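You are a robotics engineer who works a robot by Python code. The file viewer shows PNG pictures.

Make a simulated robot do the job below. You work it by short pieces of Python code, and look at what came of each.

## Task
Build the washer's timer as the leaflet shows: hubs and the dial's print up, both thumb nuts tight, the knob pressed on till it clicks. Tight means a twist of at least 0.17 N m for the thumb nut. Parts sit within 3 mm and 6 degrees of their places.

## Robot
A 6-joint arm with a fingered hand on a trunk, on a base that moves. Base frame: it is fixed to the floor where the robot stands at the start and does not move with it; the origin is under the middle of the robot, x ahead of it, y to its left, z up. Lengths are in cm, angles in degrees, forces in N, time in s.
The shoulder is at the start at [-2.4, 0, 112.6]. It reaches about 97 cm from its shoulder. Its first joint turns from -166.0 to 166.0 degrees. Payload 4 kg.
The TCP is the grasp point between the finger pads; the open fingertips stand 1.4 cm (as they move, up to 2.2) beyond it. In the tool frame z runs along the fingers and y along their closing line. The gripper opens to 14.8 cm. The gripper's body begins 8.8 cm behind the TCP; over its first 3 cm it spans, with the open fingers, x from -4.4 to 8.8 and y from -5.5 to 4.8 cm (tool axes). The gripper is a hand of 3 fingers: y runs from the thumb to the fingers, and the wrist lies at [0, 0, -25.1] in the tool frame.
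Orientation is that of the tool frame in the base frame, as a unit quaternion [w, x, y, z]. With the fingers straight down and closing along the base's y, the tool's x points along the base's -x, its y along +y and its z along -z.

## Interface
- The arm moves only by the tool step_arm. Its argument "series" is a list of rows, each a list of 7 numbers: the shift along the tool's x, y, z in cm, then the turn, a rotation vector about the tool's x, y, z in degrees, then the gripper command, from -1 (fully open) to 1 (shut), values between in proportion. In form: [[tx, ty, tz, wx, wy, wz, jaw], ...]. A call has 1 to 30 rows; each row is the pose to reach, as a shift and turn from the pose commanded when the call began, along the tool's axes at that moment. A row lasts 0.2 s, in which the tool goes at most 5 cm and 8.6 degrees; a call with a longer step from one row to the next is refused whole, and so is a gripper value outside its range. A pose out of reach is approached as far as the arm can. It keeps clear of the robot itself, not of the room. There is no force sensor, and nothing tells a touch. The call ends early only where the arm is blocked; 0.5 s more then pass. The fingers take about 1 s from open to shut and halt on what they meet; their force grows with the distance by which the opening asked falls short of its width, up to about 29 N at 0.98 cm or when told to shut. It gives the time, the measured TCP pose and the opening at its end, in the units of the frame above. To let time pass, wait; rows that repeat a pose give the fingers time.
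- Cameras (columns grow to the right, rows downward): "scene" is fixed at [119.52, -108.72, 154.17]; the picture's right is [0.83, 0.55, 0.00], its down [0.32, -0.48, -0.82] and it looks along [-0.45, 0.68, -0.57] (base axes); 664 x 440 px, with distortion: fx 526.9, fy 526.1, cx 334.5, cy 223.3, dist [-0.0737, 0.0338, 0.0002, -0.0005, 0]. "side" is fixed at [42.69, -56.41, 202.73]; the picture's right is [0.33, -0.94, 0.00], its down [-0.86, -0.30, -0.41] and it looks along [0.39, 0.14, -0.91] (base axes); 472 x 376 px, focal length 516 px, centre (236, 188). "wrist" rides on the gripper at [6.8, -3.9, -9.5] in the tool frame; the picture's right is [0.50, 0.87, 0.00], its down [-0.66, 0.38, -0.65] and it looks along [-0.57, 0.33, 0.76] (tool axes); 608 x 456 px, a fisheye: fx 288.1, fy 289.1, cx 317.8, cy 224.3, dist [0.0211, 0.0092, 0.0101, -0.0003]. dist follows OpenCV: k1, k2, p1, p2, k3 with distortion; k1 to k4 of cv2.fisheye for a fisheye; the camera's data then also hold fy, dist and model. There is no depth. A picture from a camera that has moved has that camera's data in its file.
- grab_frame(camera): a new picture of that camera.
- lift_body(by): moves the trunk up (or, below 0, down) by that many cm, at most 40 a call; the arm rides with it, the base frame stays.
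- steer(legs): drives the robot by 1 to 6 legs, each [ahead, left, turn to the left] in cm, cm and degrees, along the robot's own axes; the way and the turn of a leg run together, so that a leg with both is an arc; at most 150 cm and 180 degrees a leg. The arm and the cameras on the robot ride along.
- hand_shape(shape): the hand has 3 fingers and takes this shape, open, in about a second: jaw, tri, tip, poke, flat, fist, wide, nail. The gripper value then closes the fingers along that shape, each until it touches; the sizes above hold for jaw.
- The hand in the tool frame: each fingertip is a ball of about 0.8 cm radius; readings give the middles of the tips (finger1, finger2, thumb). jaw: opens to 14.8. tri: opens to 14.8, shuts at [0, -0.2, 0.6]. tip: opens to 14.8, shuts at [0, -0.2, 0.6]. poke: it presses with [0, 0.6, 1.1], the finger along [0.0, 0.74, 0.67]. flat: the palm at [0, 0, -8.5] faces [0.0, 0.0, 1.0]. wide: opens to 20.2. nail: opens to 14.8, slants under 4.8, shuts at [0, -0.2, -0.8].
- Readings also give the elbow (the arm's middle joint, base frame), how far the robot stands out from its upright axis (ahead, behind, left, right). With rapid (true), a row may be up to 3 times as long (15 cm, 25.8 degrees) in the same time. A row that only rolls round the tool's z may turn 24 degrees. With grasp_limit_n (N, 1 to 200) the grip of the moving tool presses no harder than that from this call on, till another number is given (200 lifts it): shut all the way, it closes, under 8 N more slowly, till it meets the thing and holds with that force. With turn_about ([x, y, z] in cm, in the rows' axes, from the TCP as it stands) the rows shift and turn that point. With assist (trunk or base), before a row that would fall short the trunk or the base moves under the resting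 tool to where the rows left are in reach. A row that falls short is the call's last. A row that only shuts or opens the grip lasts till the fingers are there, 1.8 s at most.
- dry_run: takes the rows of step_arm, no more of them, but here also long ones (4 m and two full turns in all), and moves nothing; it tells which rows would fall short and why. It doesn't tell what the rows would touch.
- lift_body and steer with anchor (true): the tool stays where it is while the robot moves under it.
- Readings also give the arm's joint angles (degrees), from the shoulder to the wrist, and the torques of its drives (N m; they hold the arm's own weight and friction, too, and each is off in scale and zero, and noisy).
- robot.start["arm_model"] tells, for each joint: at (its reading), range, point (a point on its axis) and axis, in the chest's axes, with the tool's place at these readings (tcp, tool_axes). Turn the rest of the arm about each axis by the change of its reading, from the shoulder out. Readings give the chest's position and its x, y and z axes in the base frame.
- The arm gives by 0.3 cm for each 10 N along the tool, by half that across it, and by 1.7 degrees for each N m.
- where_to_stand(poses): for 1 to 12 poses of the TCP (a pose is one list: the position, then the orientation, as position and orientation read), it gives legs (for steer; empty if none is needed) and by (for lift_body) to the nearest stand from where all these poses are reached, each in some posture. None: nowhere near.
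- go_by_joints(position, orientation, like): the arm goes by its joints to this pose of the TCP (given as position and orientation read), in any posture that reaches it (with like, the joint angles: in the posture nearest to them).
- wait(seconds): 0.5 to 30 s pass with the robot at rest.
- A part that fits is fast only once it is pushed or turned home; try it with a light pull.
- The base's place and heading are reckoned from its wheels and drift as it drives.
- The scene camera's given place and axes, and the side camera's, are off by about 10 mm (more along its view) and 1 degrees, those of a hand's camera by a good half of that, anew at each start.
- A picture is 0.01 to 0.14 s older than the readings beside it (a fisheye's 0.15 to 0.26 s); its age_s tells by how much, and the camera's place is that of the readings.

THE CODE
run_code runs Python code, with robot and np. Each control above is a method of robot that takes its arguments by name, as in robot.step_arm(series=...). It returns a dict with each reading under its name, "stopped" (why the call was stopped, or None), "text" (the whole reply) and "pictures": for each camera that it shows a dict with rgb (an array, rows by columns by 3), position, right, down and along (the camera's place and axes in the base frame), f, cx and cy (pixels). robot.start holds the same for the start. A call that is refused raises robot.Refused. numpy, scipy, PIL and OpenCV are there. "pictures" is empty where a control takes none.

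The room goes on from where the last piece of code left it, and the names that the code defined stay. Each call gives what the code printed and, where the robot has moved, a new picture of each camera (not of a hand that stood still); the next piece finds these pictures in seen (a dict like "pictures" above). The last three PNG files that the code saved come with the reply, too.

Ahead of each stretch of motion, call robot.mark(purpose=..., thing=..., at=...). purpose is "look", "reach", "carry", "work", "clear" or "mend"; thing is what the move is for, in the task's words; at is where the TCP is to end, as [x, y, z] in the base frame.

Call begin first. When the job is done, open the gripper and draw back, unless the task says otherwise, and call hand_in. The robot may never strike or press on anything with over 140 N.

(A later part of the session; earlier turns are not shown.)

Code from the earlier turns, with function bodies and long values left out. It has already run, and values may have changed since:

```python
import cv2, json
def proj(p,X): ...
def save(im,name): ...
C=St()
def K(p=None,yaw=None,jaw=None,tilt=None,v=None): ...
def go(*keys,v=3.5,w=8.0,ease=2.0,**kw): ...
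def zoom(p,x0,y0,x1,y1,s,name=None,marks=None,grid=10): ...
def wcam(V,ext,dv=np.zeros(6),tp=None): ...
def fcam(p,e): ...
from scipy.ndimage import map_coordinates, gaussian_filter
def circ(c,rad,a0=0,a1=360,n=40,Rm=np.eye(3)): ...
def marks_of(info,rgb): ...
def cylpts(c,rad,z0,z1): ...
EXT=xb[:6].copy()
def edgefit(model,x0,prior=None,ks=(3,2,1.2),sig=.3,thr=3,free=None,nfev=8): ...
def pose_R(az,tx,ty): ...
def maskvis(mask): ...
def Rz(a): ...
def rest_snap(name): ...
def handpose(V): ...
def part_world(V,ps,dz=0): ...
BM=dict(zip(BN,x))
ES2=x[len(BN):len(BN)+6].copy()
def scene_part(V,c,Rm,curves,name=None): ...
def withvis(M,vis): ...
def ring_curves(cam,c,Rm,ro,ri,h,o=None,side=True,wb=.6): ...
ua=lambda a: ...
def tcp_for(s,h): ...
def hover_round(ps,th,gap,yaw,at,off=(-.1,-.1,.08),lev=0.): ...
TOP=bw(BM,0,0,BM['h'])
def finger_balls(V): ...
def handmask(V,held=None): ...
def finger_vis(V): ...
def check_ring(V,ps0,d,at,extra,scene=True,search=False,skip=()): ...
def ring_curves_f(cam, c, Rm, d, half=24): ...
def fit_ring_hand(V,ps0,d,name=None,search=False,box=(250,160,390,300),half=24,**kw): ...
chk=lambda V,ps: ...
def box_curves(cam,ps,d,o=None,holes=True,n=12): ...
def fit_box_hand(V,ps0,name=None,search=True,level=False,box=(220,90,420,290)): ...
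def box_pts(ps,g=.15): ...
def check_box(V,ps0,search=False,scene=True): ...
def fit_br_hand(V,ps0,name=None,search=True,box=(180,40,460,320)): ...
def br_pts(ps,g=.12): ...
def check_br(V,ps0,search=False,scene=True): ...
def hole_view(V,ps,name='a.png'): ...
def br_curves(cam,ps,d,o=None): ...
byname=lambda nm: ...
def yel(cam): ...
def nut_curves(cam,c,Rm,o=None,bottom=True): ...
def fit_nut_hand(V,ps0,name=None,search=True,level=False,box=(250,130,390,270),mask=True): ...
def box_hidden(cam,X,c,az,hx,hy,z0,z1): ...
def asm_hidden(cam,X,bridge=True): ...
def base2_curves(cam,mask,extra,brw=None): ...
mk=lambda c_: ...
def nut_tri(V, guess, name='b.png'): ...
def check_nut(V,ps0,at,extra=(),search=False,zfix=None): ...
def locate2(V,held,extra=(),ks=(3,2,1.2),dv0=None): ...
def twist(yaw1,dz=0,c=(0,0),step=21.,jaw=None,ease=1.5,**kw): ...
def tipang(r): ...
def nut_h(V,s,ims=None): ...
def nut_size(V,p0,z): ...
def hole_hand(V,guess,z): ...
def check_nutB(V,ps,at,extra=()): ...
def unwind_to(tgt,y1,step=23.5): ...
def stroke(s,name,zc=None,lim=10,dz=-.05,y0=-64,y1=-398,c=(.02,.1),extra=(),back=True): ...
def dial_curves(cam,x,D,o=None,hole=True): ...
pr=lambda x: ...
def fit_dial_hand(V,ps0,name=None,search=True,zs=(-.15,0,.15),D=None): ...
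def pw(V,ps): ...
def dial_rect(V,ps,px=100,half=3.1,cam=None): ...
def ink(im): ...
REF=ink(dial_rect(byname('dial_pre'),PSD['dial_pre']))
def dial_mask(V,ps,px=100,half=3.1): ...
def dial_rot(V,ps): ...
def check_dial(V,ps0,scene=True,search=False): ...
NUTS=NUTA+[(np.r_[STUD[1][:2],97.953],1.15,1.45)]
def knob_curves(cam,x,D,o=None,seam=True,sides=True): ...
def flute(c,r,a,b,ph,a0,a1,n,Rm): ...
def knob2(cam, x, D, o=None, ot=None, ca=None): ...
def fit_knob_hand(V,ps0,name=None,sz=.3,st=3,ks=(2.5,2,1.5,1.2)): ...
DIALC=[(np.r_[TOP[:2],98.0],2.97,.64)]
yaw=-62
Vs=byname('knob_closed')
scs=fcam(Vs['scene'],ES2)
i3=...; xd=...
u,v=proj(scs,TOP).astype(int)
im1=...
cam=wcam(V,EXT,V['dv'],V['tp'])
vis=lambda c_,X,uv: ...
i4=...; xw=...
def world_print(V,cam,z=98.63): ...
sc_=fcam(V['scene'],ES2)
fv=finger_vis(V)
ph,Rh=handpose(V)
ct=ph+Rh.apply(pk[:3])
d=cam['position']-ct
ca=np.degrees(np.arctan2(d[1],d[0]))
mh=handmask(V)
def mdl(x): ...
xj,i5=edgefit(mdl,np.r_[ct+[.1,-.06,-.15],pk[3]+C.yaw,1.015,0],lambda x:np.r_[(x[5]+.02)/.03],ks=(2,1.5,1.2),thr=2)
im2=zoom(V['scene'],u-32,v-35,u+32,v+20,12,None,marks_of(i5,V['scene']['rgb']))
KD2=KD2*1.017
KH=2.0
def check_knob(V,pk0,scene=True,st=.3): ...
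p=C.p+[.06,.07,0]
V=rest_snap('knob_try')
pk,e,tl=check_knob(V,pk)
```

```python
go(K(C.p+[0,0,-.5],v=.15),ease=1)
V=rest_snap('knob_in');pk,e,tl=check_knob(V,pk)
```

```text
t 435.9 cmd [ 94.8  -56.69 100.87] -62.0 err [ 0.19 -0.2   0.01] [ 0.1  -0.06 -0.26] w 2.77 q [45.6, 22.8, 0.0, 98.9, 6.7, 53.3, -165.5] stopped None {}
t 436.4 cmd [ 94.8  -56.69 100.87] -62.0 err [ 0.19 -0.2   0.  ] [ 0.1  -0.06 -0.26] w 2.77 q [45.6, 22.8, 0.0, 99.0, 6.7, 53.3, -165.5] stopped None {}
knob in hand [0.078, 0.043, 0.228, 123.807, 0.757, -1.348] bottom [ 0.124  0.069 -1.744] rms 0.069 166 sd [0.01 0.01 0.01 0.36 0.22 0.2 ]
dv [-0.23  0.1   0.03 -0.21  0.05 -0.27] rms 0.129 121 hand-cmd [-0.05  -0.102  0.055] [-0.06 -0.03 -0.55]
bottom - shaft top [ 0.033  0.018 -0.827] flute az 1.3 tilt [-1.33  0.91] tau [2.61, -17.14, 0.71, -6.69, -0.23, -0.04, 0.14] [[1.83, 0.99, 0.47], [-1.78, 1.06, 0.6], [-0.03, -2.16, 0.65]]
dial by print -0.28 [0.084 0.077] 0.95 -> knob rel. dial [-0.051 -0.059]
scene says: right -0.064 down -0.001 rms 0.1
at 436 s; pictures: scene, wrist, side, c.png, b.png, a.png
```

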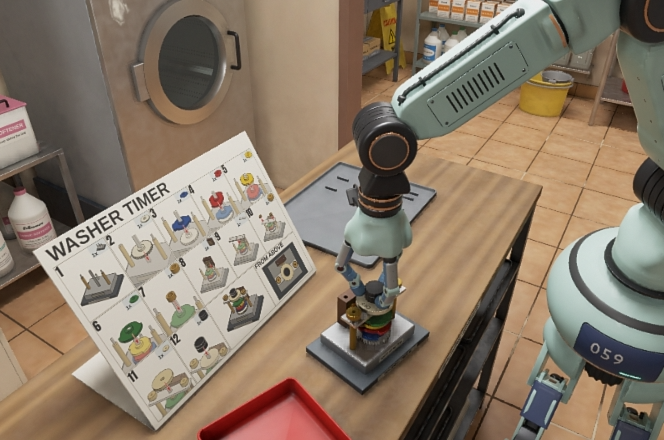

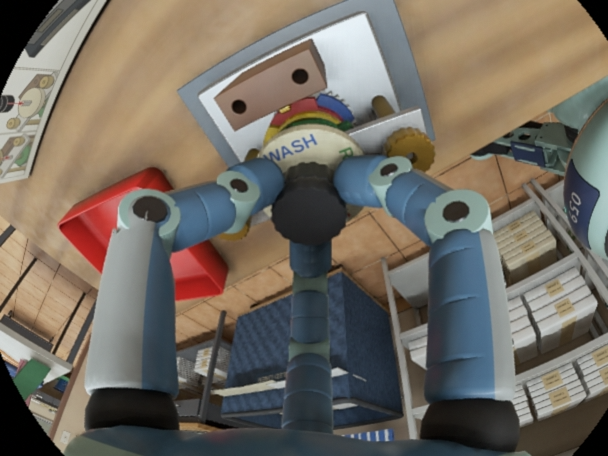

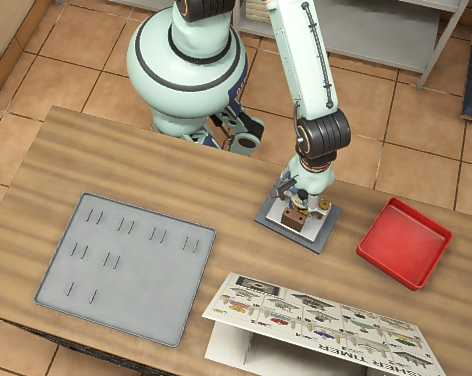

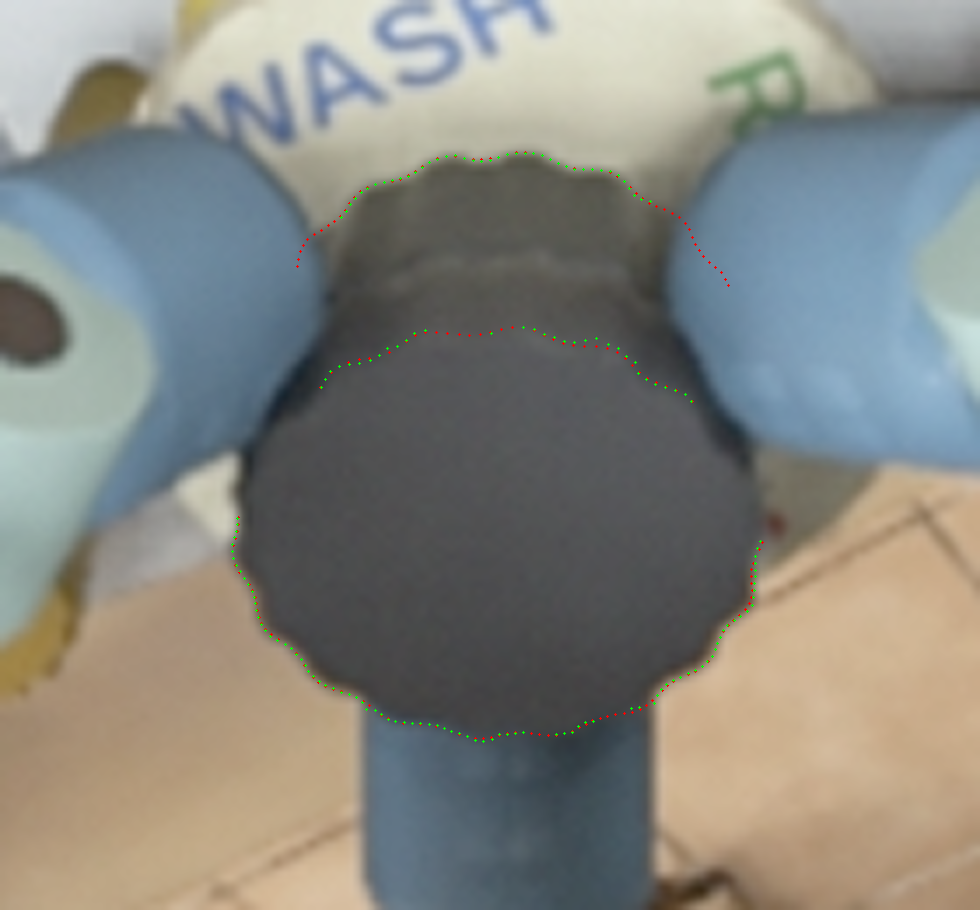

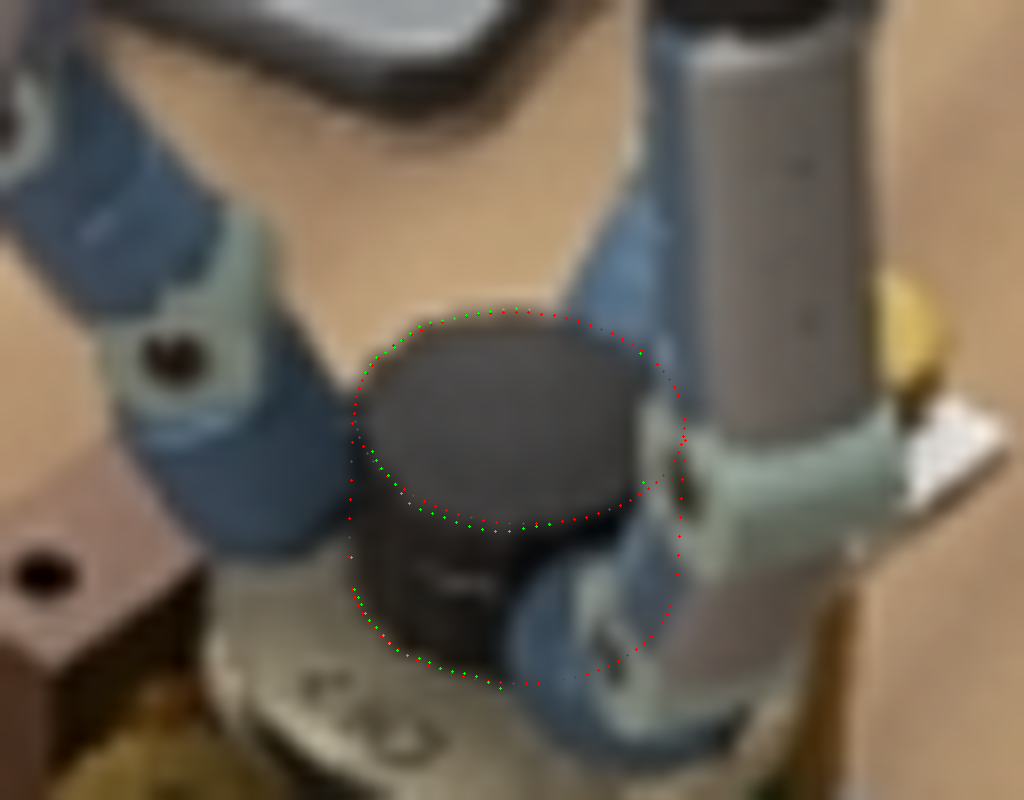

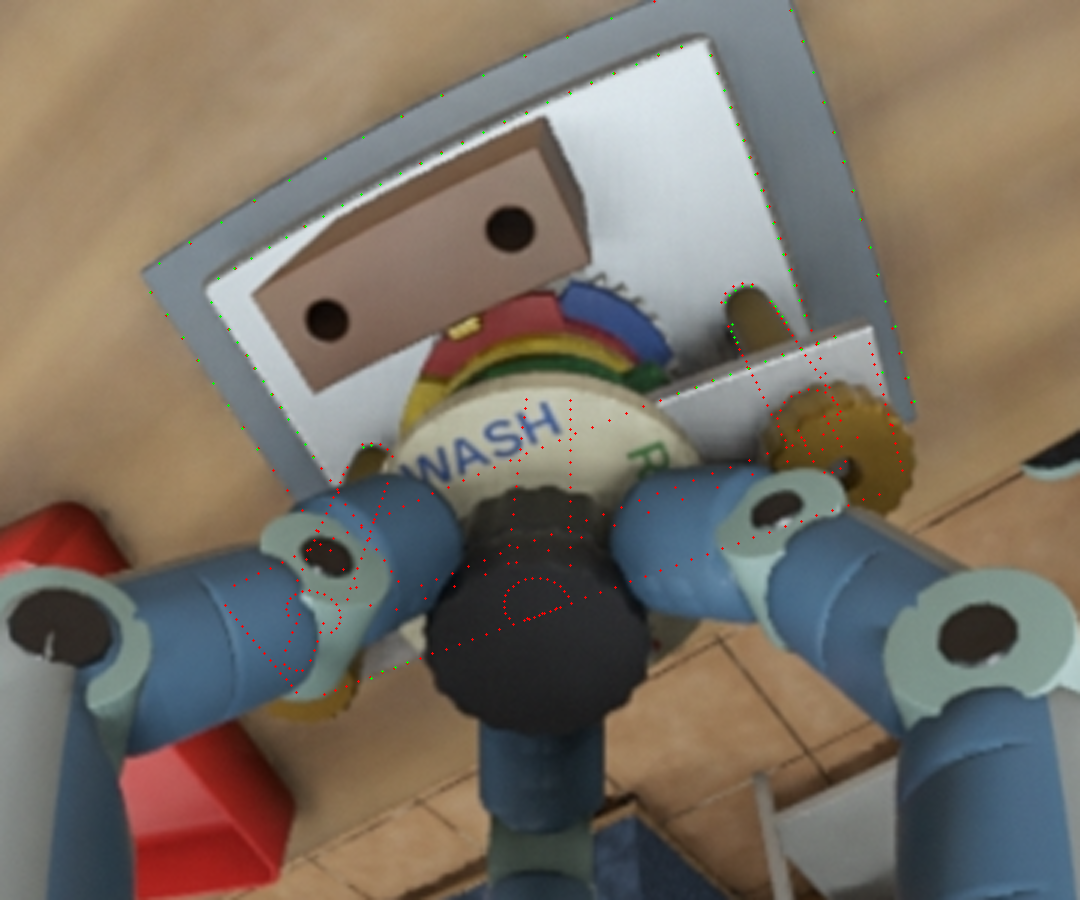

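```python
robot.mark(purpose="work",thing="knob",at=[94.8,-56.7,100.2])
go(K(C.p+[0,0,-.65],v=.2),ease=1,grasp_limit_n=25)
V=rest_snap('knob_press1');pk,e,tl=check_knob(V,pk)
```

```text
t 437.5 cmd [ 94.8  -56.69 100.22] -62.0 err [ 0.14 -0.1   0.29] [ 0.    0.   -0.26] w 2.88 q [45.5, 23.2, 0.0, 99.3, 6.7, 52.5, -165.6] stopped None {}
t 438.0 cmd [ 94.8  -56.69 100.22] -62.0 err [ 0.14 -0.1   0.3 ] [ 0.    0.   -0.26] w 2.88 q [45.5, 23.2, 0.0, 99.2, 6.7, 52.5, -165.6] stopped None {}
knob in hand [0.081, 0.087, 0.349, 122.759, 0.662, -1.336] bottom [ 0.127  0.11  -1.624] rms 0.074 160 sd [0.01 0.01 0.01 0.37 0.23 0.2 ]
dv [-0.17  0.05  0.01 -0.16 -0.01 -0.33] rms 0.138 121 hand-cmd [-0.025 -0.11   0.246] [-0.11 -0.02 -0.54]
bottom - shaft top [ 0.095  0.027 -1.165] flute az 0.2 tilt [-1.23  0.99] tau [2.64, -14.29, 0.75, -5.44, -0.32, -0.28, 0.15] [[1.83, 0.99, 0.47], [-1.81, 1.07, 0.49], [0.02, -1.92, 0.52]]
dial by print -0.57 [0.082 0.062] 0.97 -> knob rel. dial [ 0.013 -0.035]
scene says: right -0.050 down -0.003 rms 0.07
at 438 s; pictures: scene, wrist, side, c.png, b.png, a.png
```

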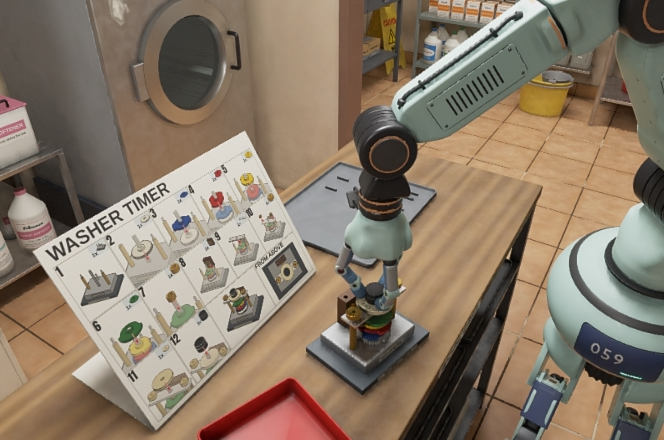

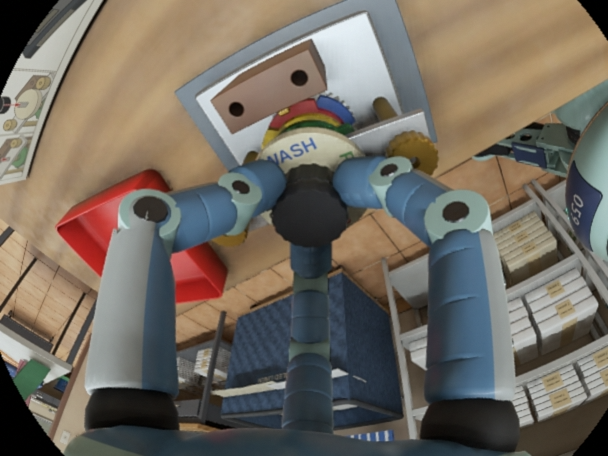

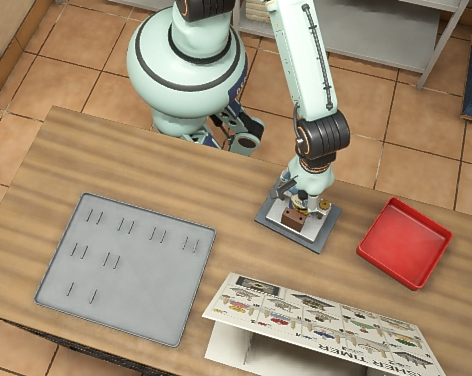

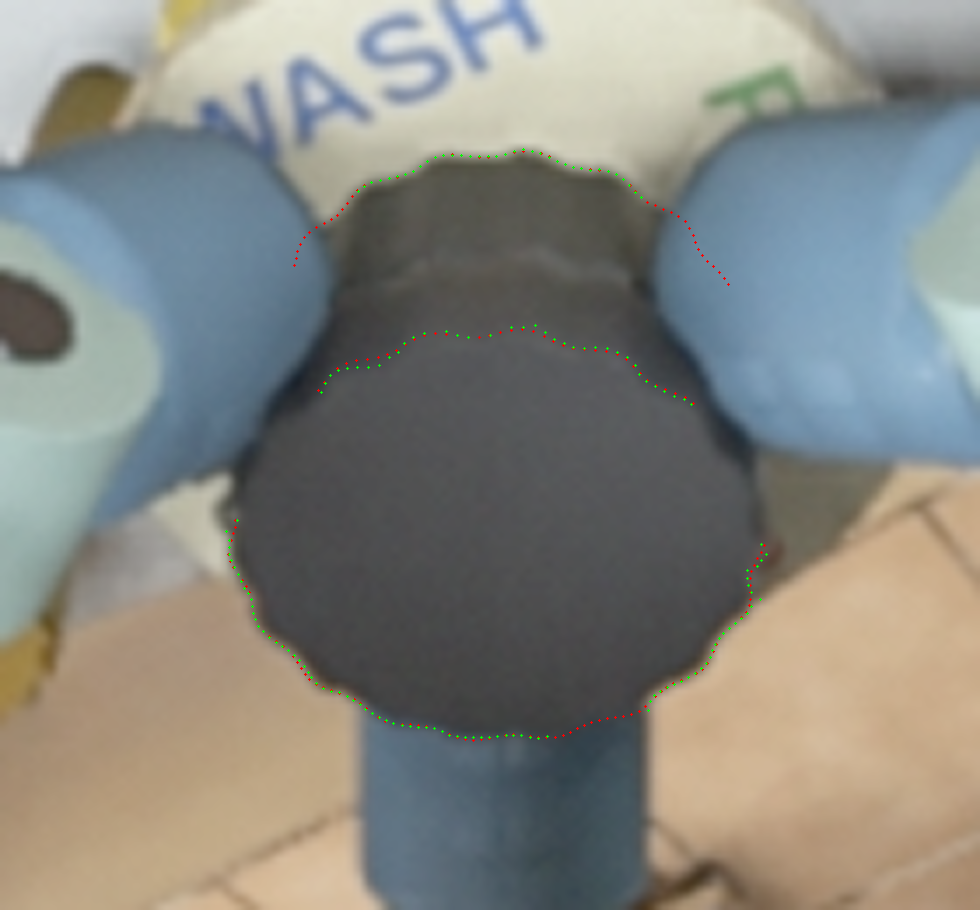

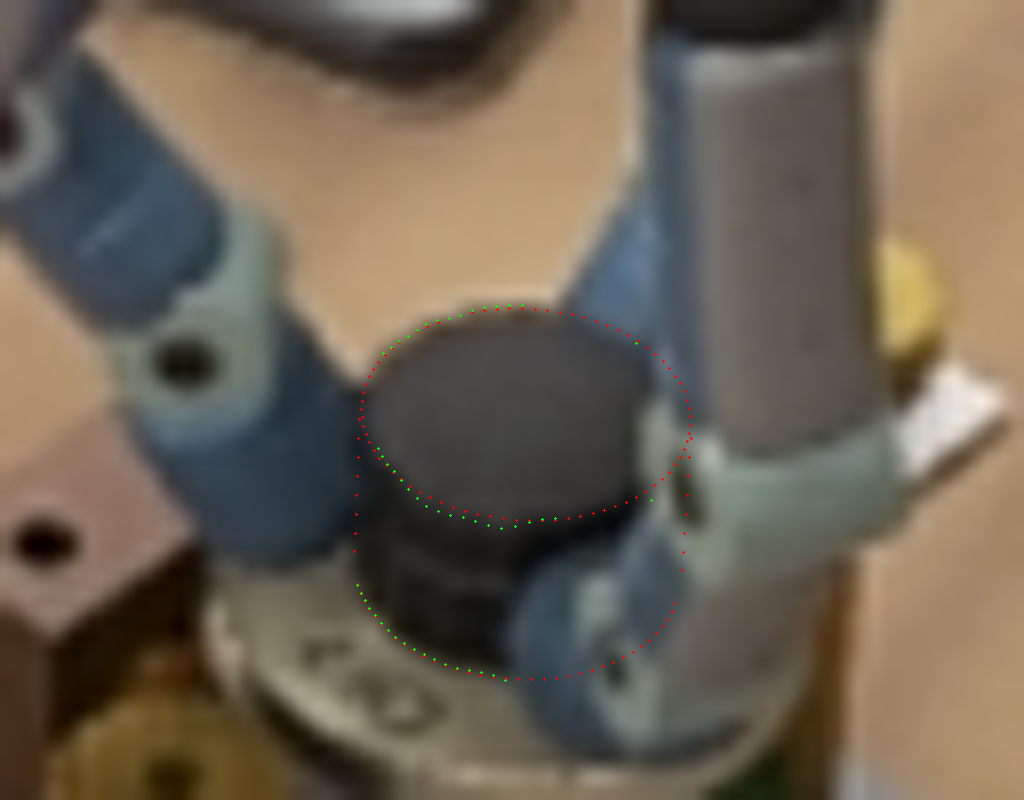

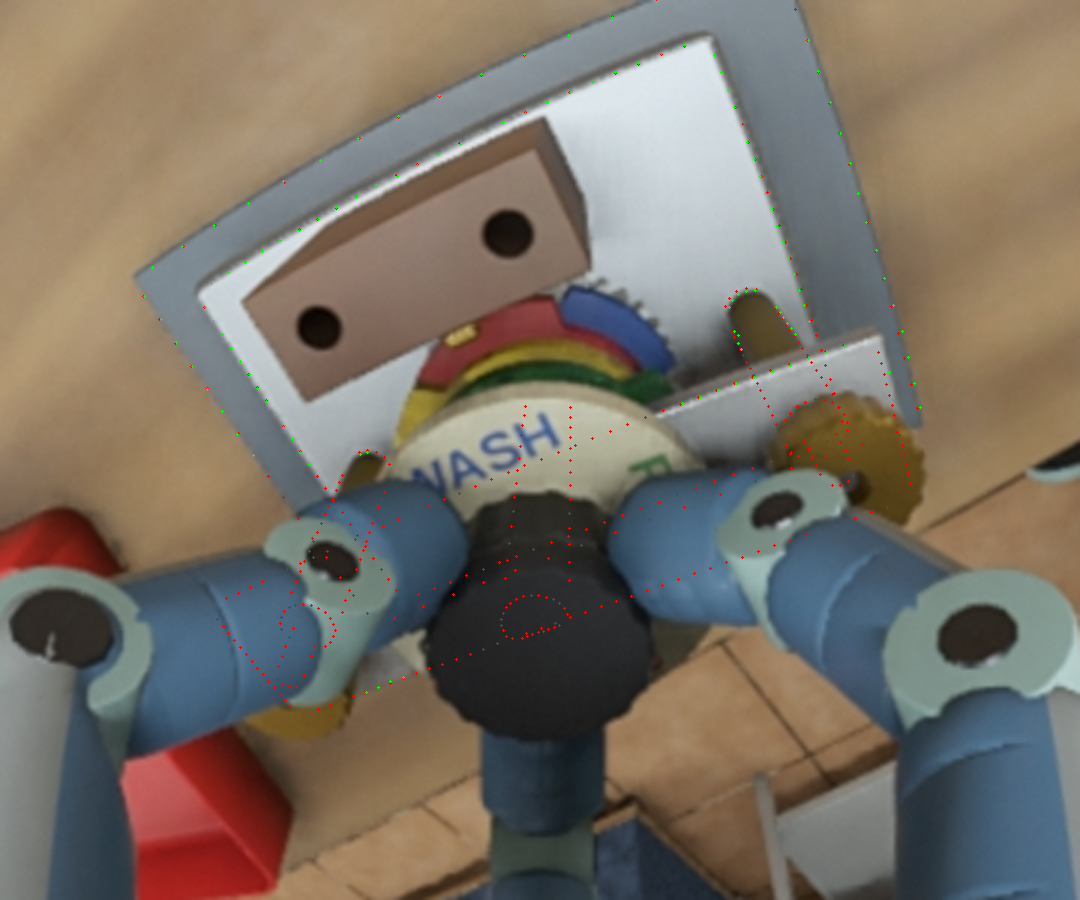

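```python
go(K(C.p+[0,0,-.55],v=.2),ease=1,grasp_limit_n=200)
V=rest_snap('knob_press2');pk,e,tl=check_knob(V,pk)
```

```text
t 438.9 cmd [ 94.8  -56.69  99.67] -62.0 err [ 0.06 -0.18  0.81] [-0.04  0.16 -0.26] w 2.94 q [45.5, 23.3, 0.0, 99.3, 6.7, 52.2, -165.5] stopped None {}
t 439.4 cmd [ 94.8  -56.69  99.67] -62.0 err [ 0.06 -0.18  0.8 ] [-0.04  0.16 -0.36] w 2.94 q [45.5, 23.3, 0.0, 99.3, 6.7, 52.2, -165.5] stopped None {}
knob in hand [0.055, 0.107, 0.464, 122.543, 0.58, -1.392] bottom [ 0.103  0.127 -1.509] rms 0.084 164 sd [0.01 0.01 0.01 0.37 0.23 0.2 ]
dv [-0.15  0.01 -0.04 -0.2  -0.05 -0.24] rms 0.152 120 hand-cmd [-0.037 -0.142  0.695] [-0.18  0.1  -0.57]
bottom - shaft top [ 0.083  0.021 -1.151] flute az 20.0 tilt [-1.06  1.14] tau [2.28, -9.02, 0.66, -2.31, -0.31, -0.31, 0.15] [[1.83, 0.99, 0.47], [-1.73, 1.12, 0.42], [0.01, -1.91, 0.46]]
dial by print -0.26 [0.081 0.066] 0.98 -> knob rel. dial [ 0.002 -0.044]
scene says: right -0.043 down 0.017 rms 0.08
at 439 s; pictures: scene, wrist, side, c.png, b.png, a.png
```

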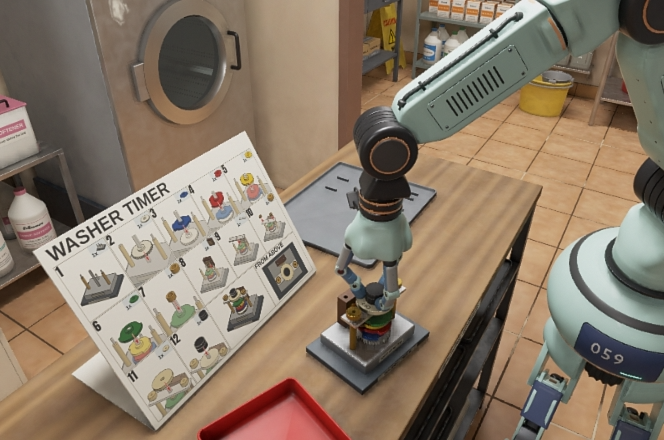

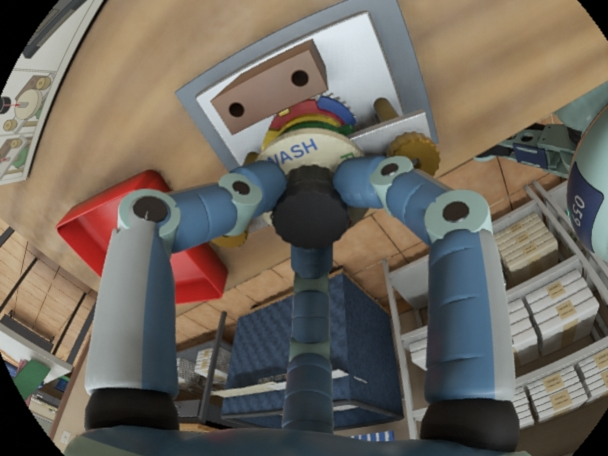

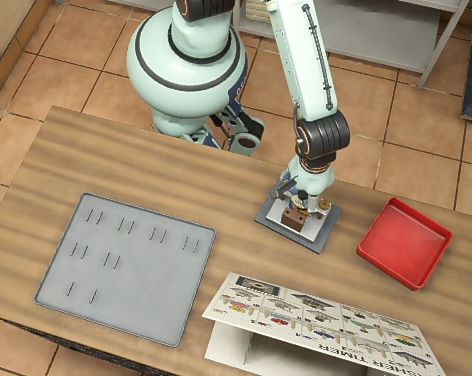

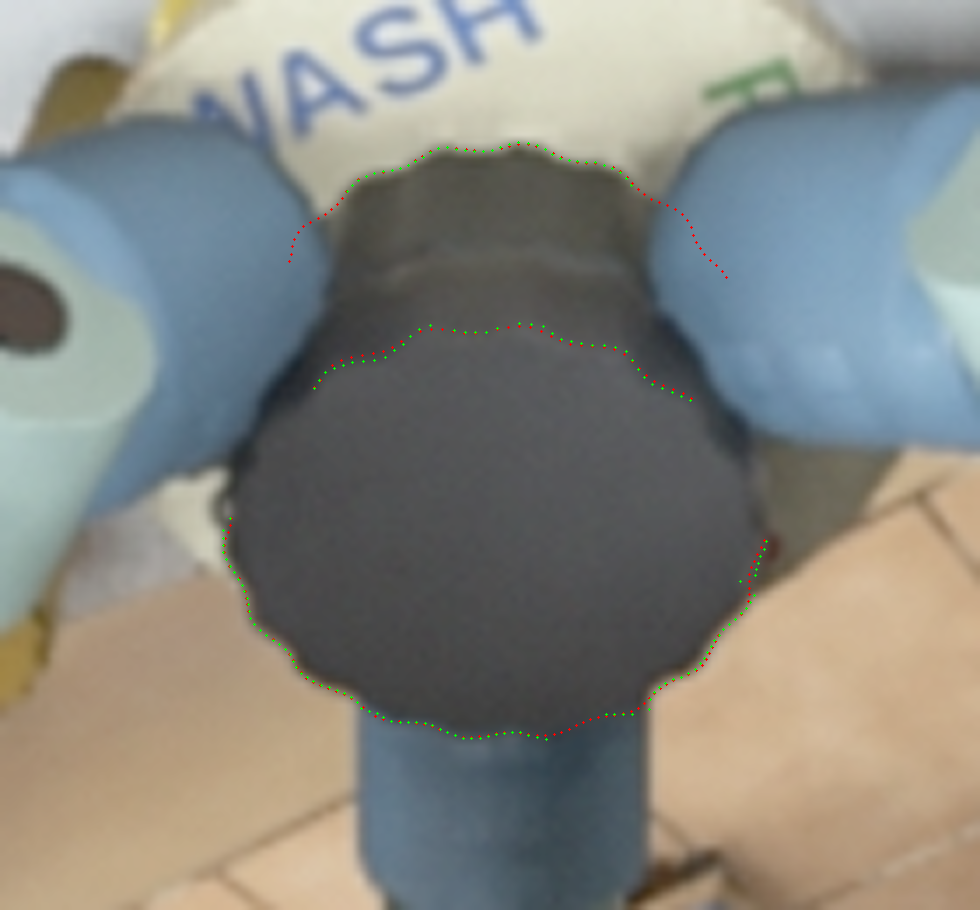

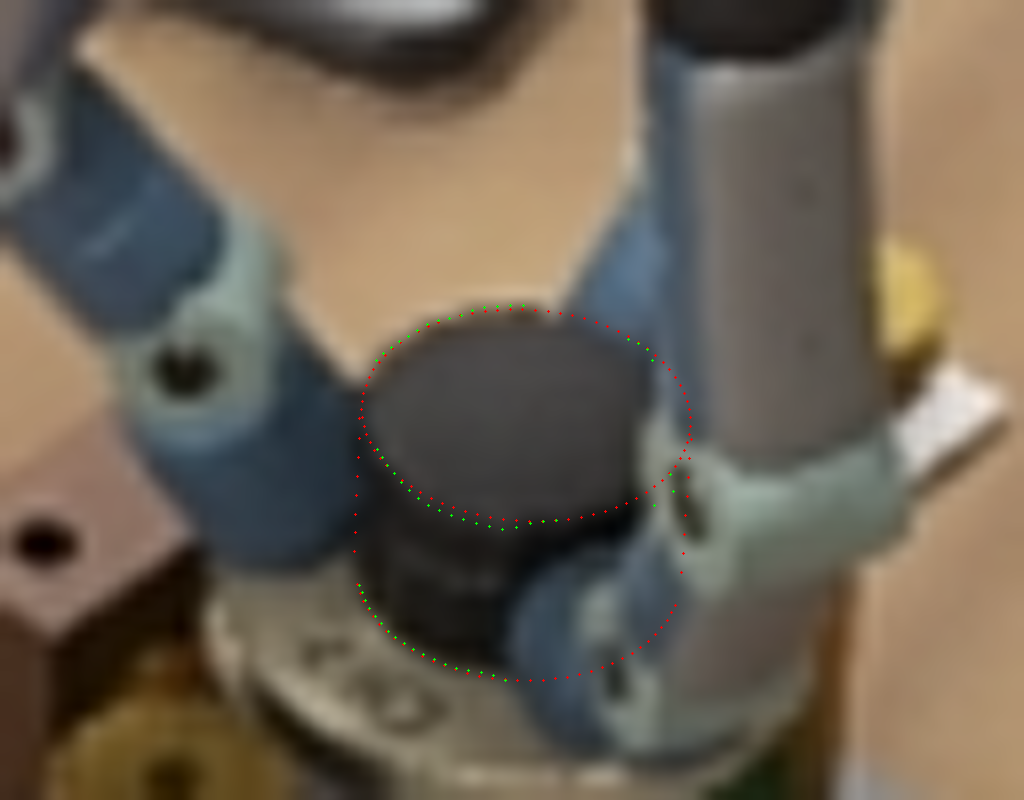

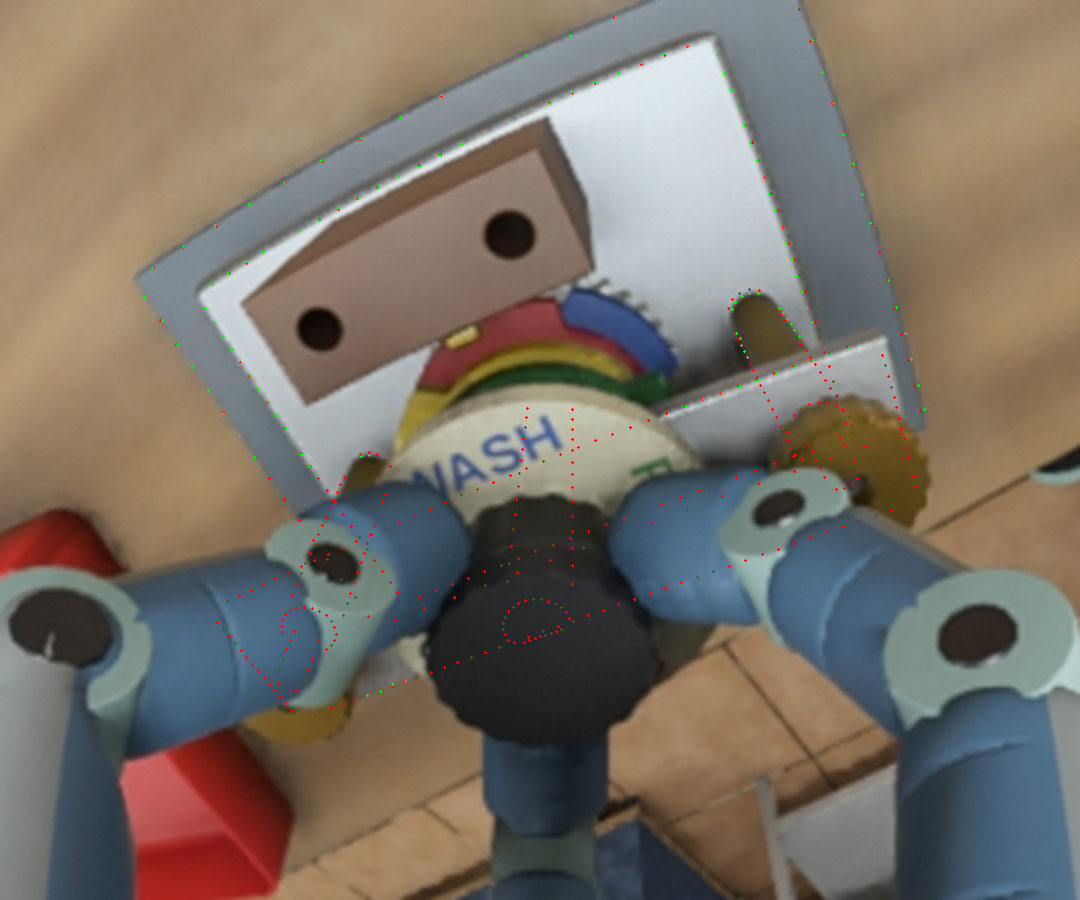

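```python
go(K(C.p+[0,0,-.6],v=.25),ease=1)
V=rest_snap('knob_press3');pk,e,tl=check_knob(V,pk)
```

```text
t 440.4 cmd [ 94.8  -56.69  99.07] -62.0 err [ 0.08 -0.04  1.02] [-0.43  0.39 -0.26] w 3.0 q [45.5, 23.3, 0.0, 99.5, 6.8, 51.7, -165.7] stopped None {}
t 440.9 cmd [ 94.8  -56.69  99.07] -62.0 err [ 0.07 -0.03  1.02] [-0.37  0.49 -0.01] w 3.01 q [45.6, 23.3, 0.0, 99.6, 6.9, 51.6, -166.0] stopped None {}
knob in hand [0.091, 0.115, 0.571, 122.228, 0.737, -1.406] bottom [ 0.139  0.14  -1.401] rms 0.078 166 sd [0.01 0.01 0.01 0.37 0.22 0.2 ]
dv [-0.12  0.02  0.07 -0.2  -0.03 -0.34] rms 0.136 121 hand-cmd [-0.049 -0.1    1.174] [-0.55  0.39 -0.36]
bottom - shaft top [ 0.093  0.029 -1.166] flute az 19.9 tilt [-0.91  1.45] tau [2.64, -2.29, 0.83, 1.35, -0.64, -0.21, 0.16] [[1.7, 0.95, 0.43], [-1.79, 1.08, 0.41], [0.01, -1.91, 0.46]]
dial by print -0.08 [0.088 0.09 ] 0.97 -> knob rel. dial [ 0.005 -0.061]
scene says: right -0.070 down 0.001 rms 0.09
at 441 s; pictures: scene, wrist, side, c.png, b.png, a.png
```

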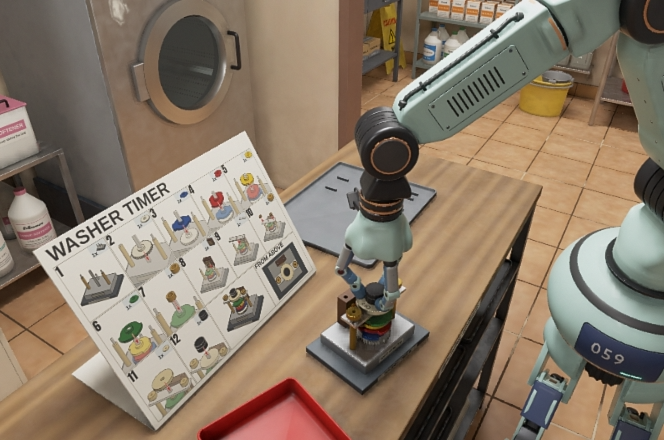

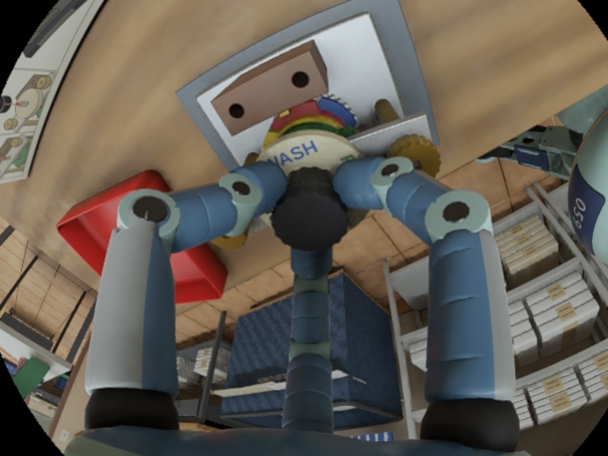

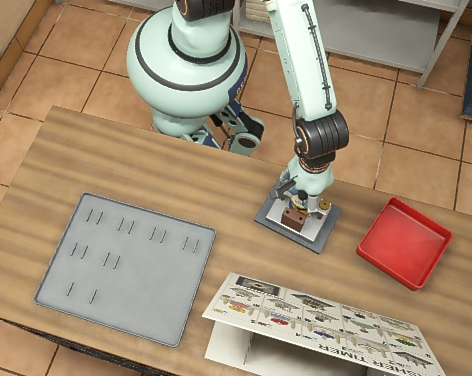

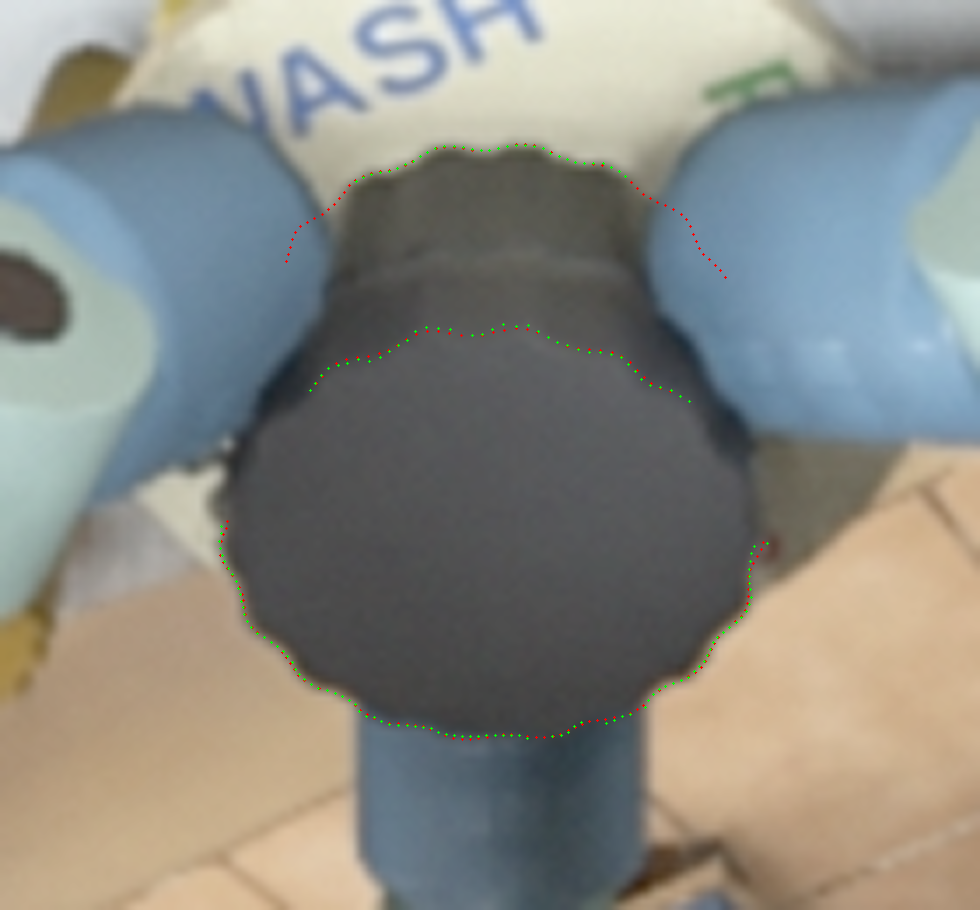

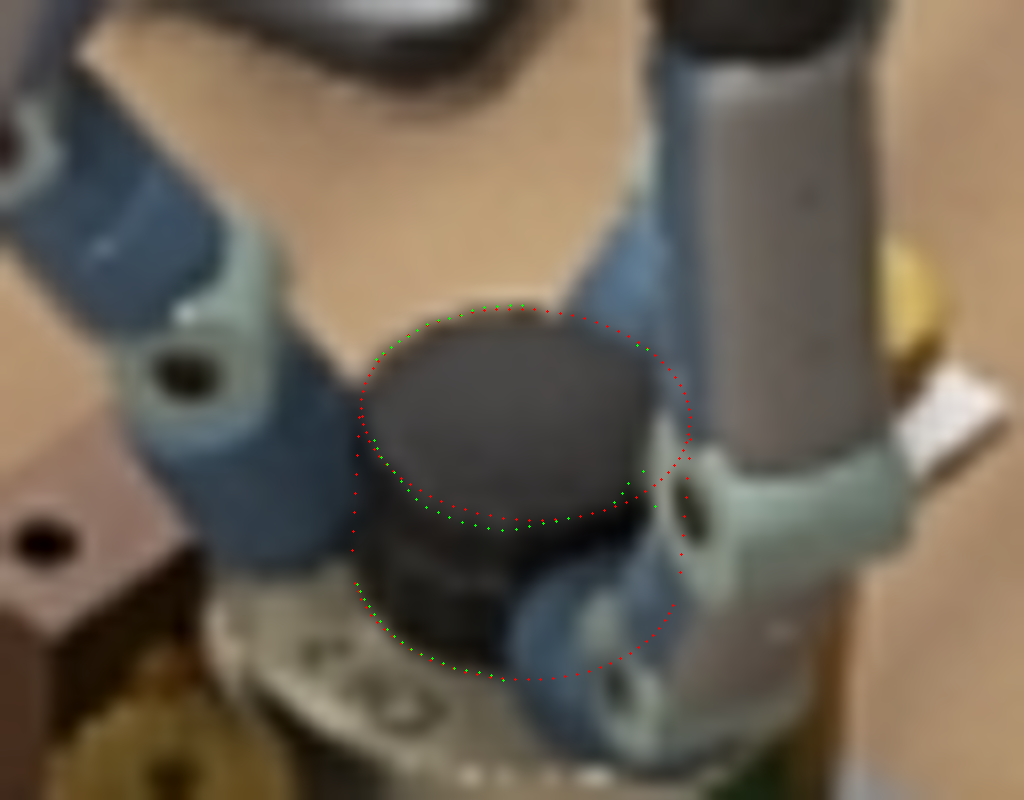

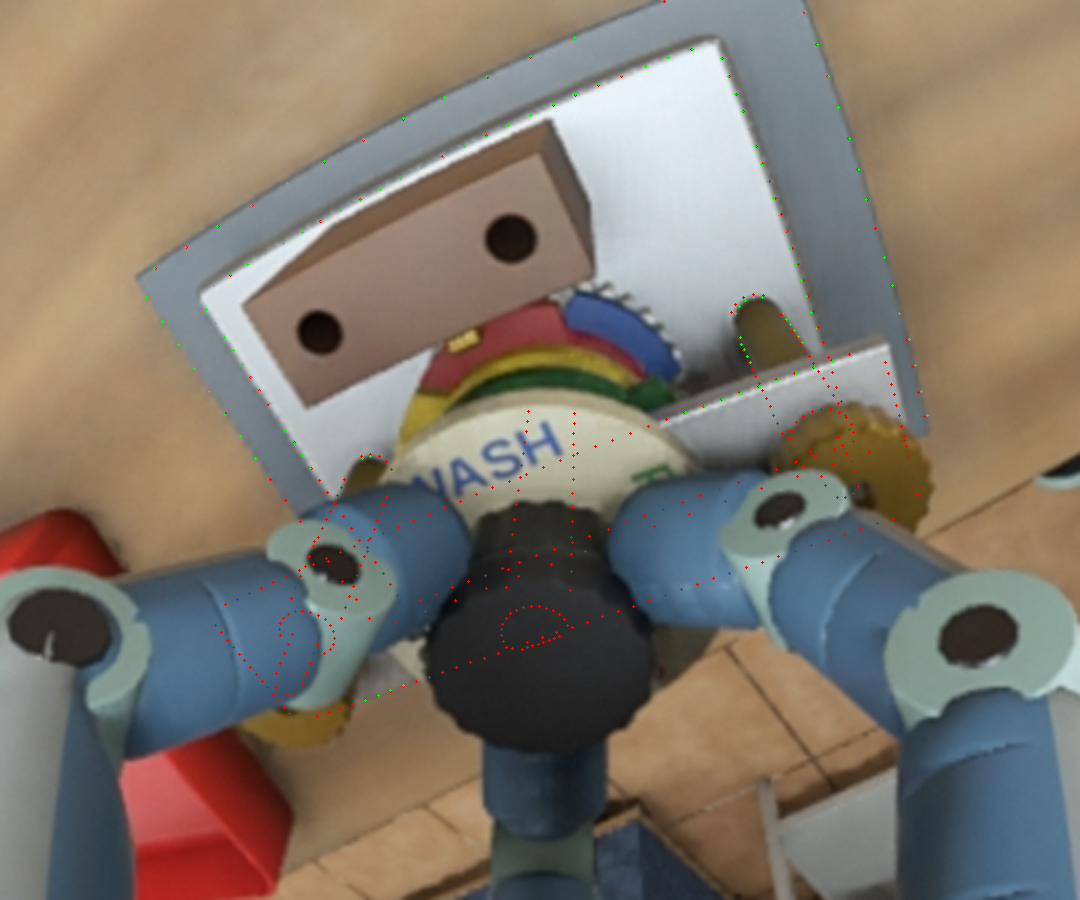

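```python
go(K([C.p[0],C.p[1],100.35],v=.5),K([C.p[0],C.p[1],100.72],v=.15),ease=1,grasp_limit_n=15)
V=rest_snap('knob_pull');pk,e,tl=check_knob(V,np.r_[.08,.07,.3,pk[3],0.3,-.6])
```

```text
t 442.4 cmd [ 94.8  -56.69 100.72] -62.0 err [ 0.16 -0.08 -0.09] [ 0.1  -0.06 -0.16] w 2.9 q [45.6, 22.9, 0.0, 99.4, 6.9, 52.6, -165.8] stopped None {}
t 442.9 cmd [ 94.8  -56.69 100.72] -62.0 err [ 0.15 -0.08 -0.09] [ 0.1  -0.06 -0.16] w 2.89 q [45.6, 22.9, 0.0, 99.4, 6.9, 52.6, -165.9] stopped None {}
knob in hand [0.117, 0.074, 0.247, 122.608, 0.529, -1.005] bottom [ 0.152  0.092 -1.726] rms 0.08 160 sd [0.01 0.01 0.01 0.38 0.23 0.2 ]
dv [-0.17  0.02  0.   -0.26 -0.05 -0.27] rms 0.159 119 hand-cmd [-0.028 -0.083 -0.146] [-0.14 -0.13 -0.44]
bottom - shaft top [ 0.091  0.021 -1.158] flute az 0.2 tilt [-1.06  0.79] tau [3.97, -19.81, 0.86, -7.92, -0.56, -0.06, 0.19] [[1.82, 0.98, 0.5], [-1.8, 1.05, 0.52], [0.0, -1.98, 0.47]]
dial by print -0.78 [0.078 0.045] 0.96 -> knob rel. dial [ 0.013 -0.024]
scene says: right -0.047 down -0.001 rms 0.07
at 443 s; pictures: scene, wrist, side, c.png, b.png, a.png
```

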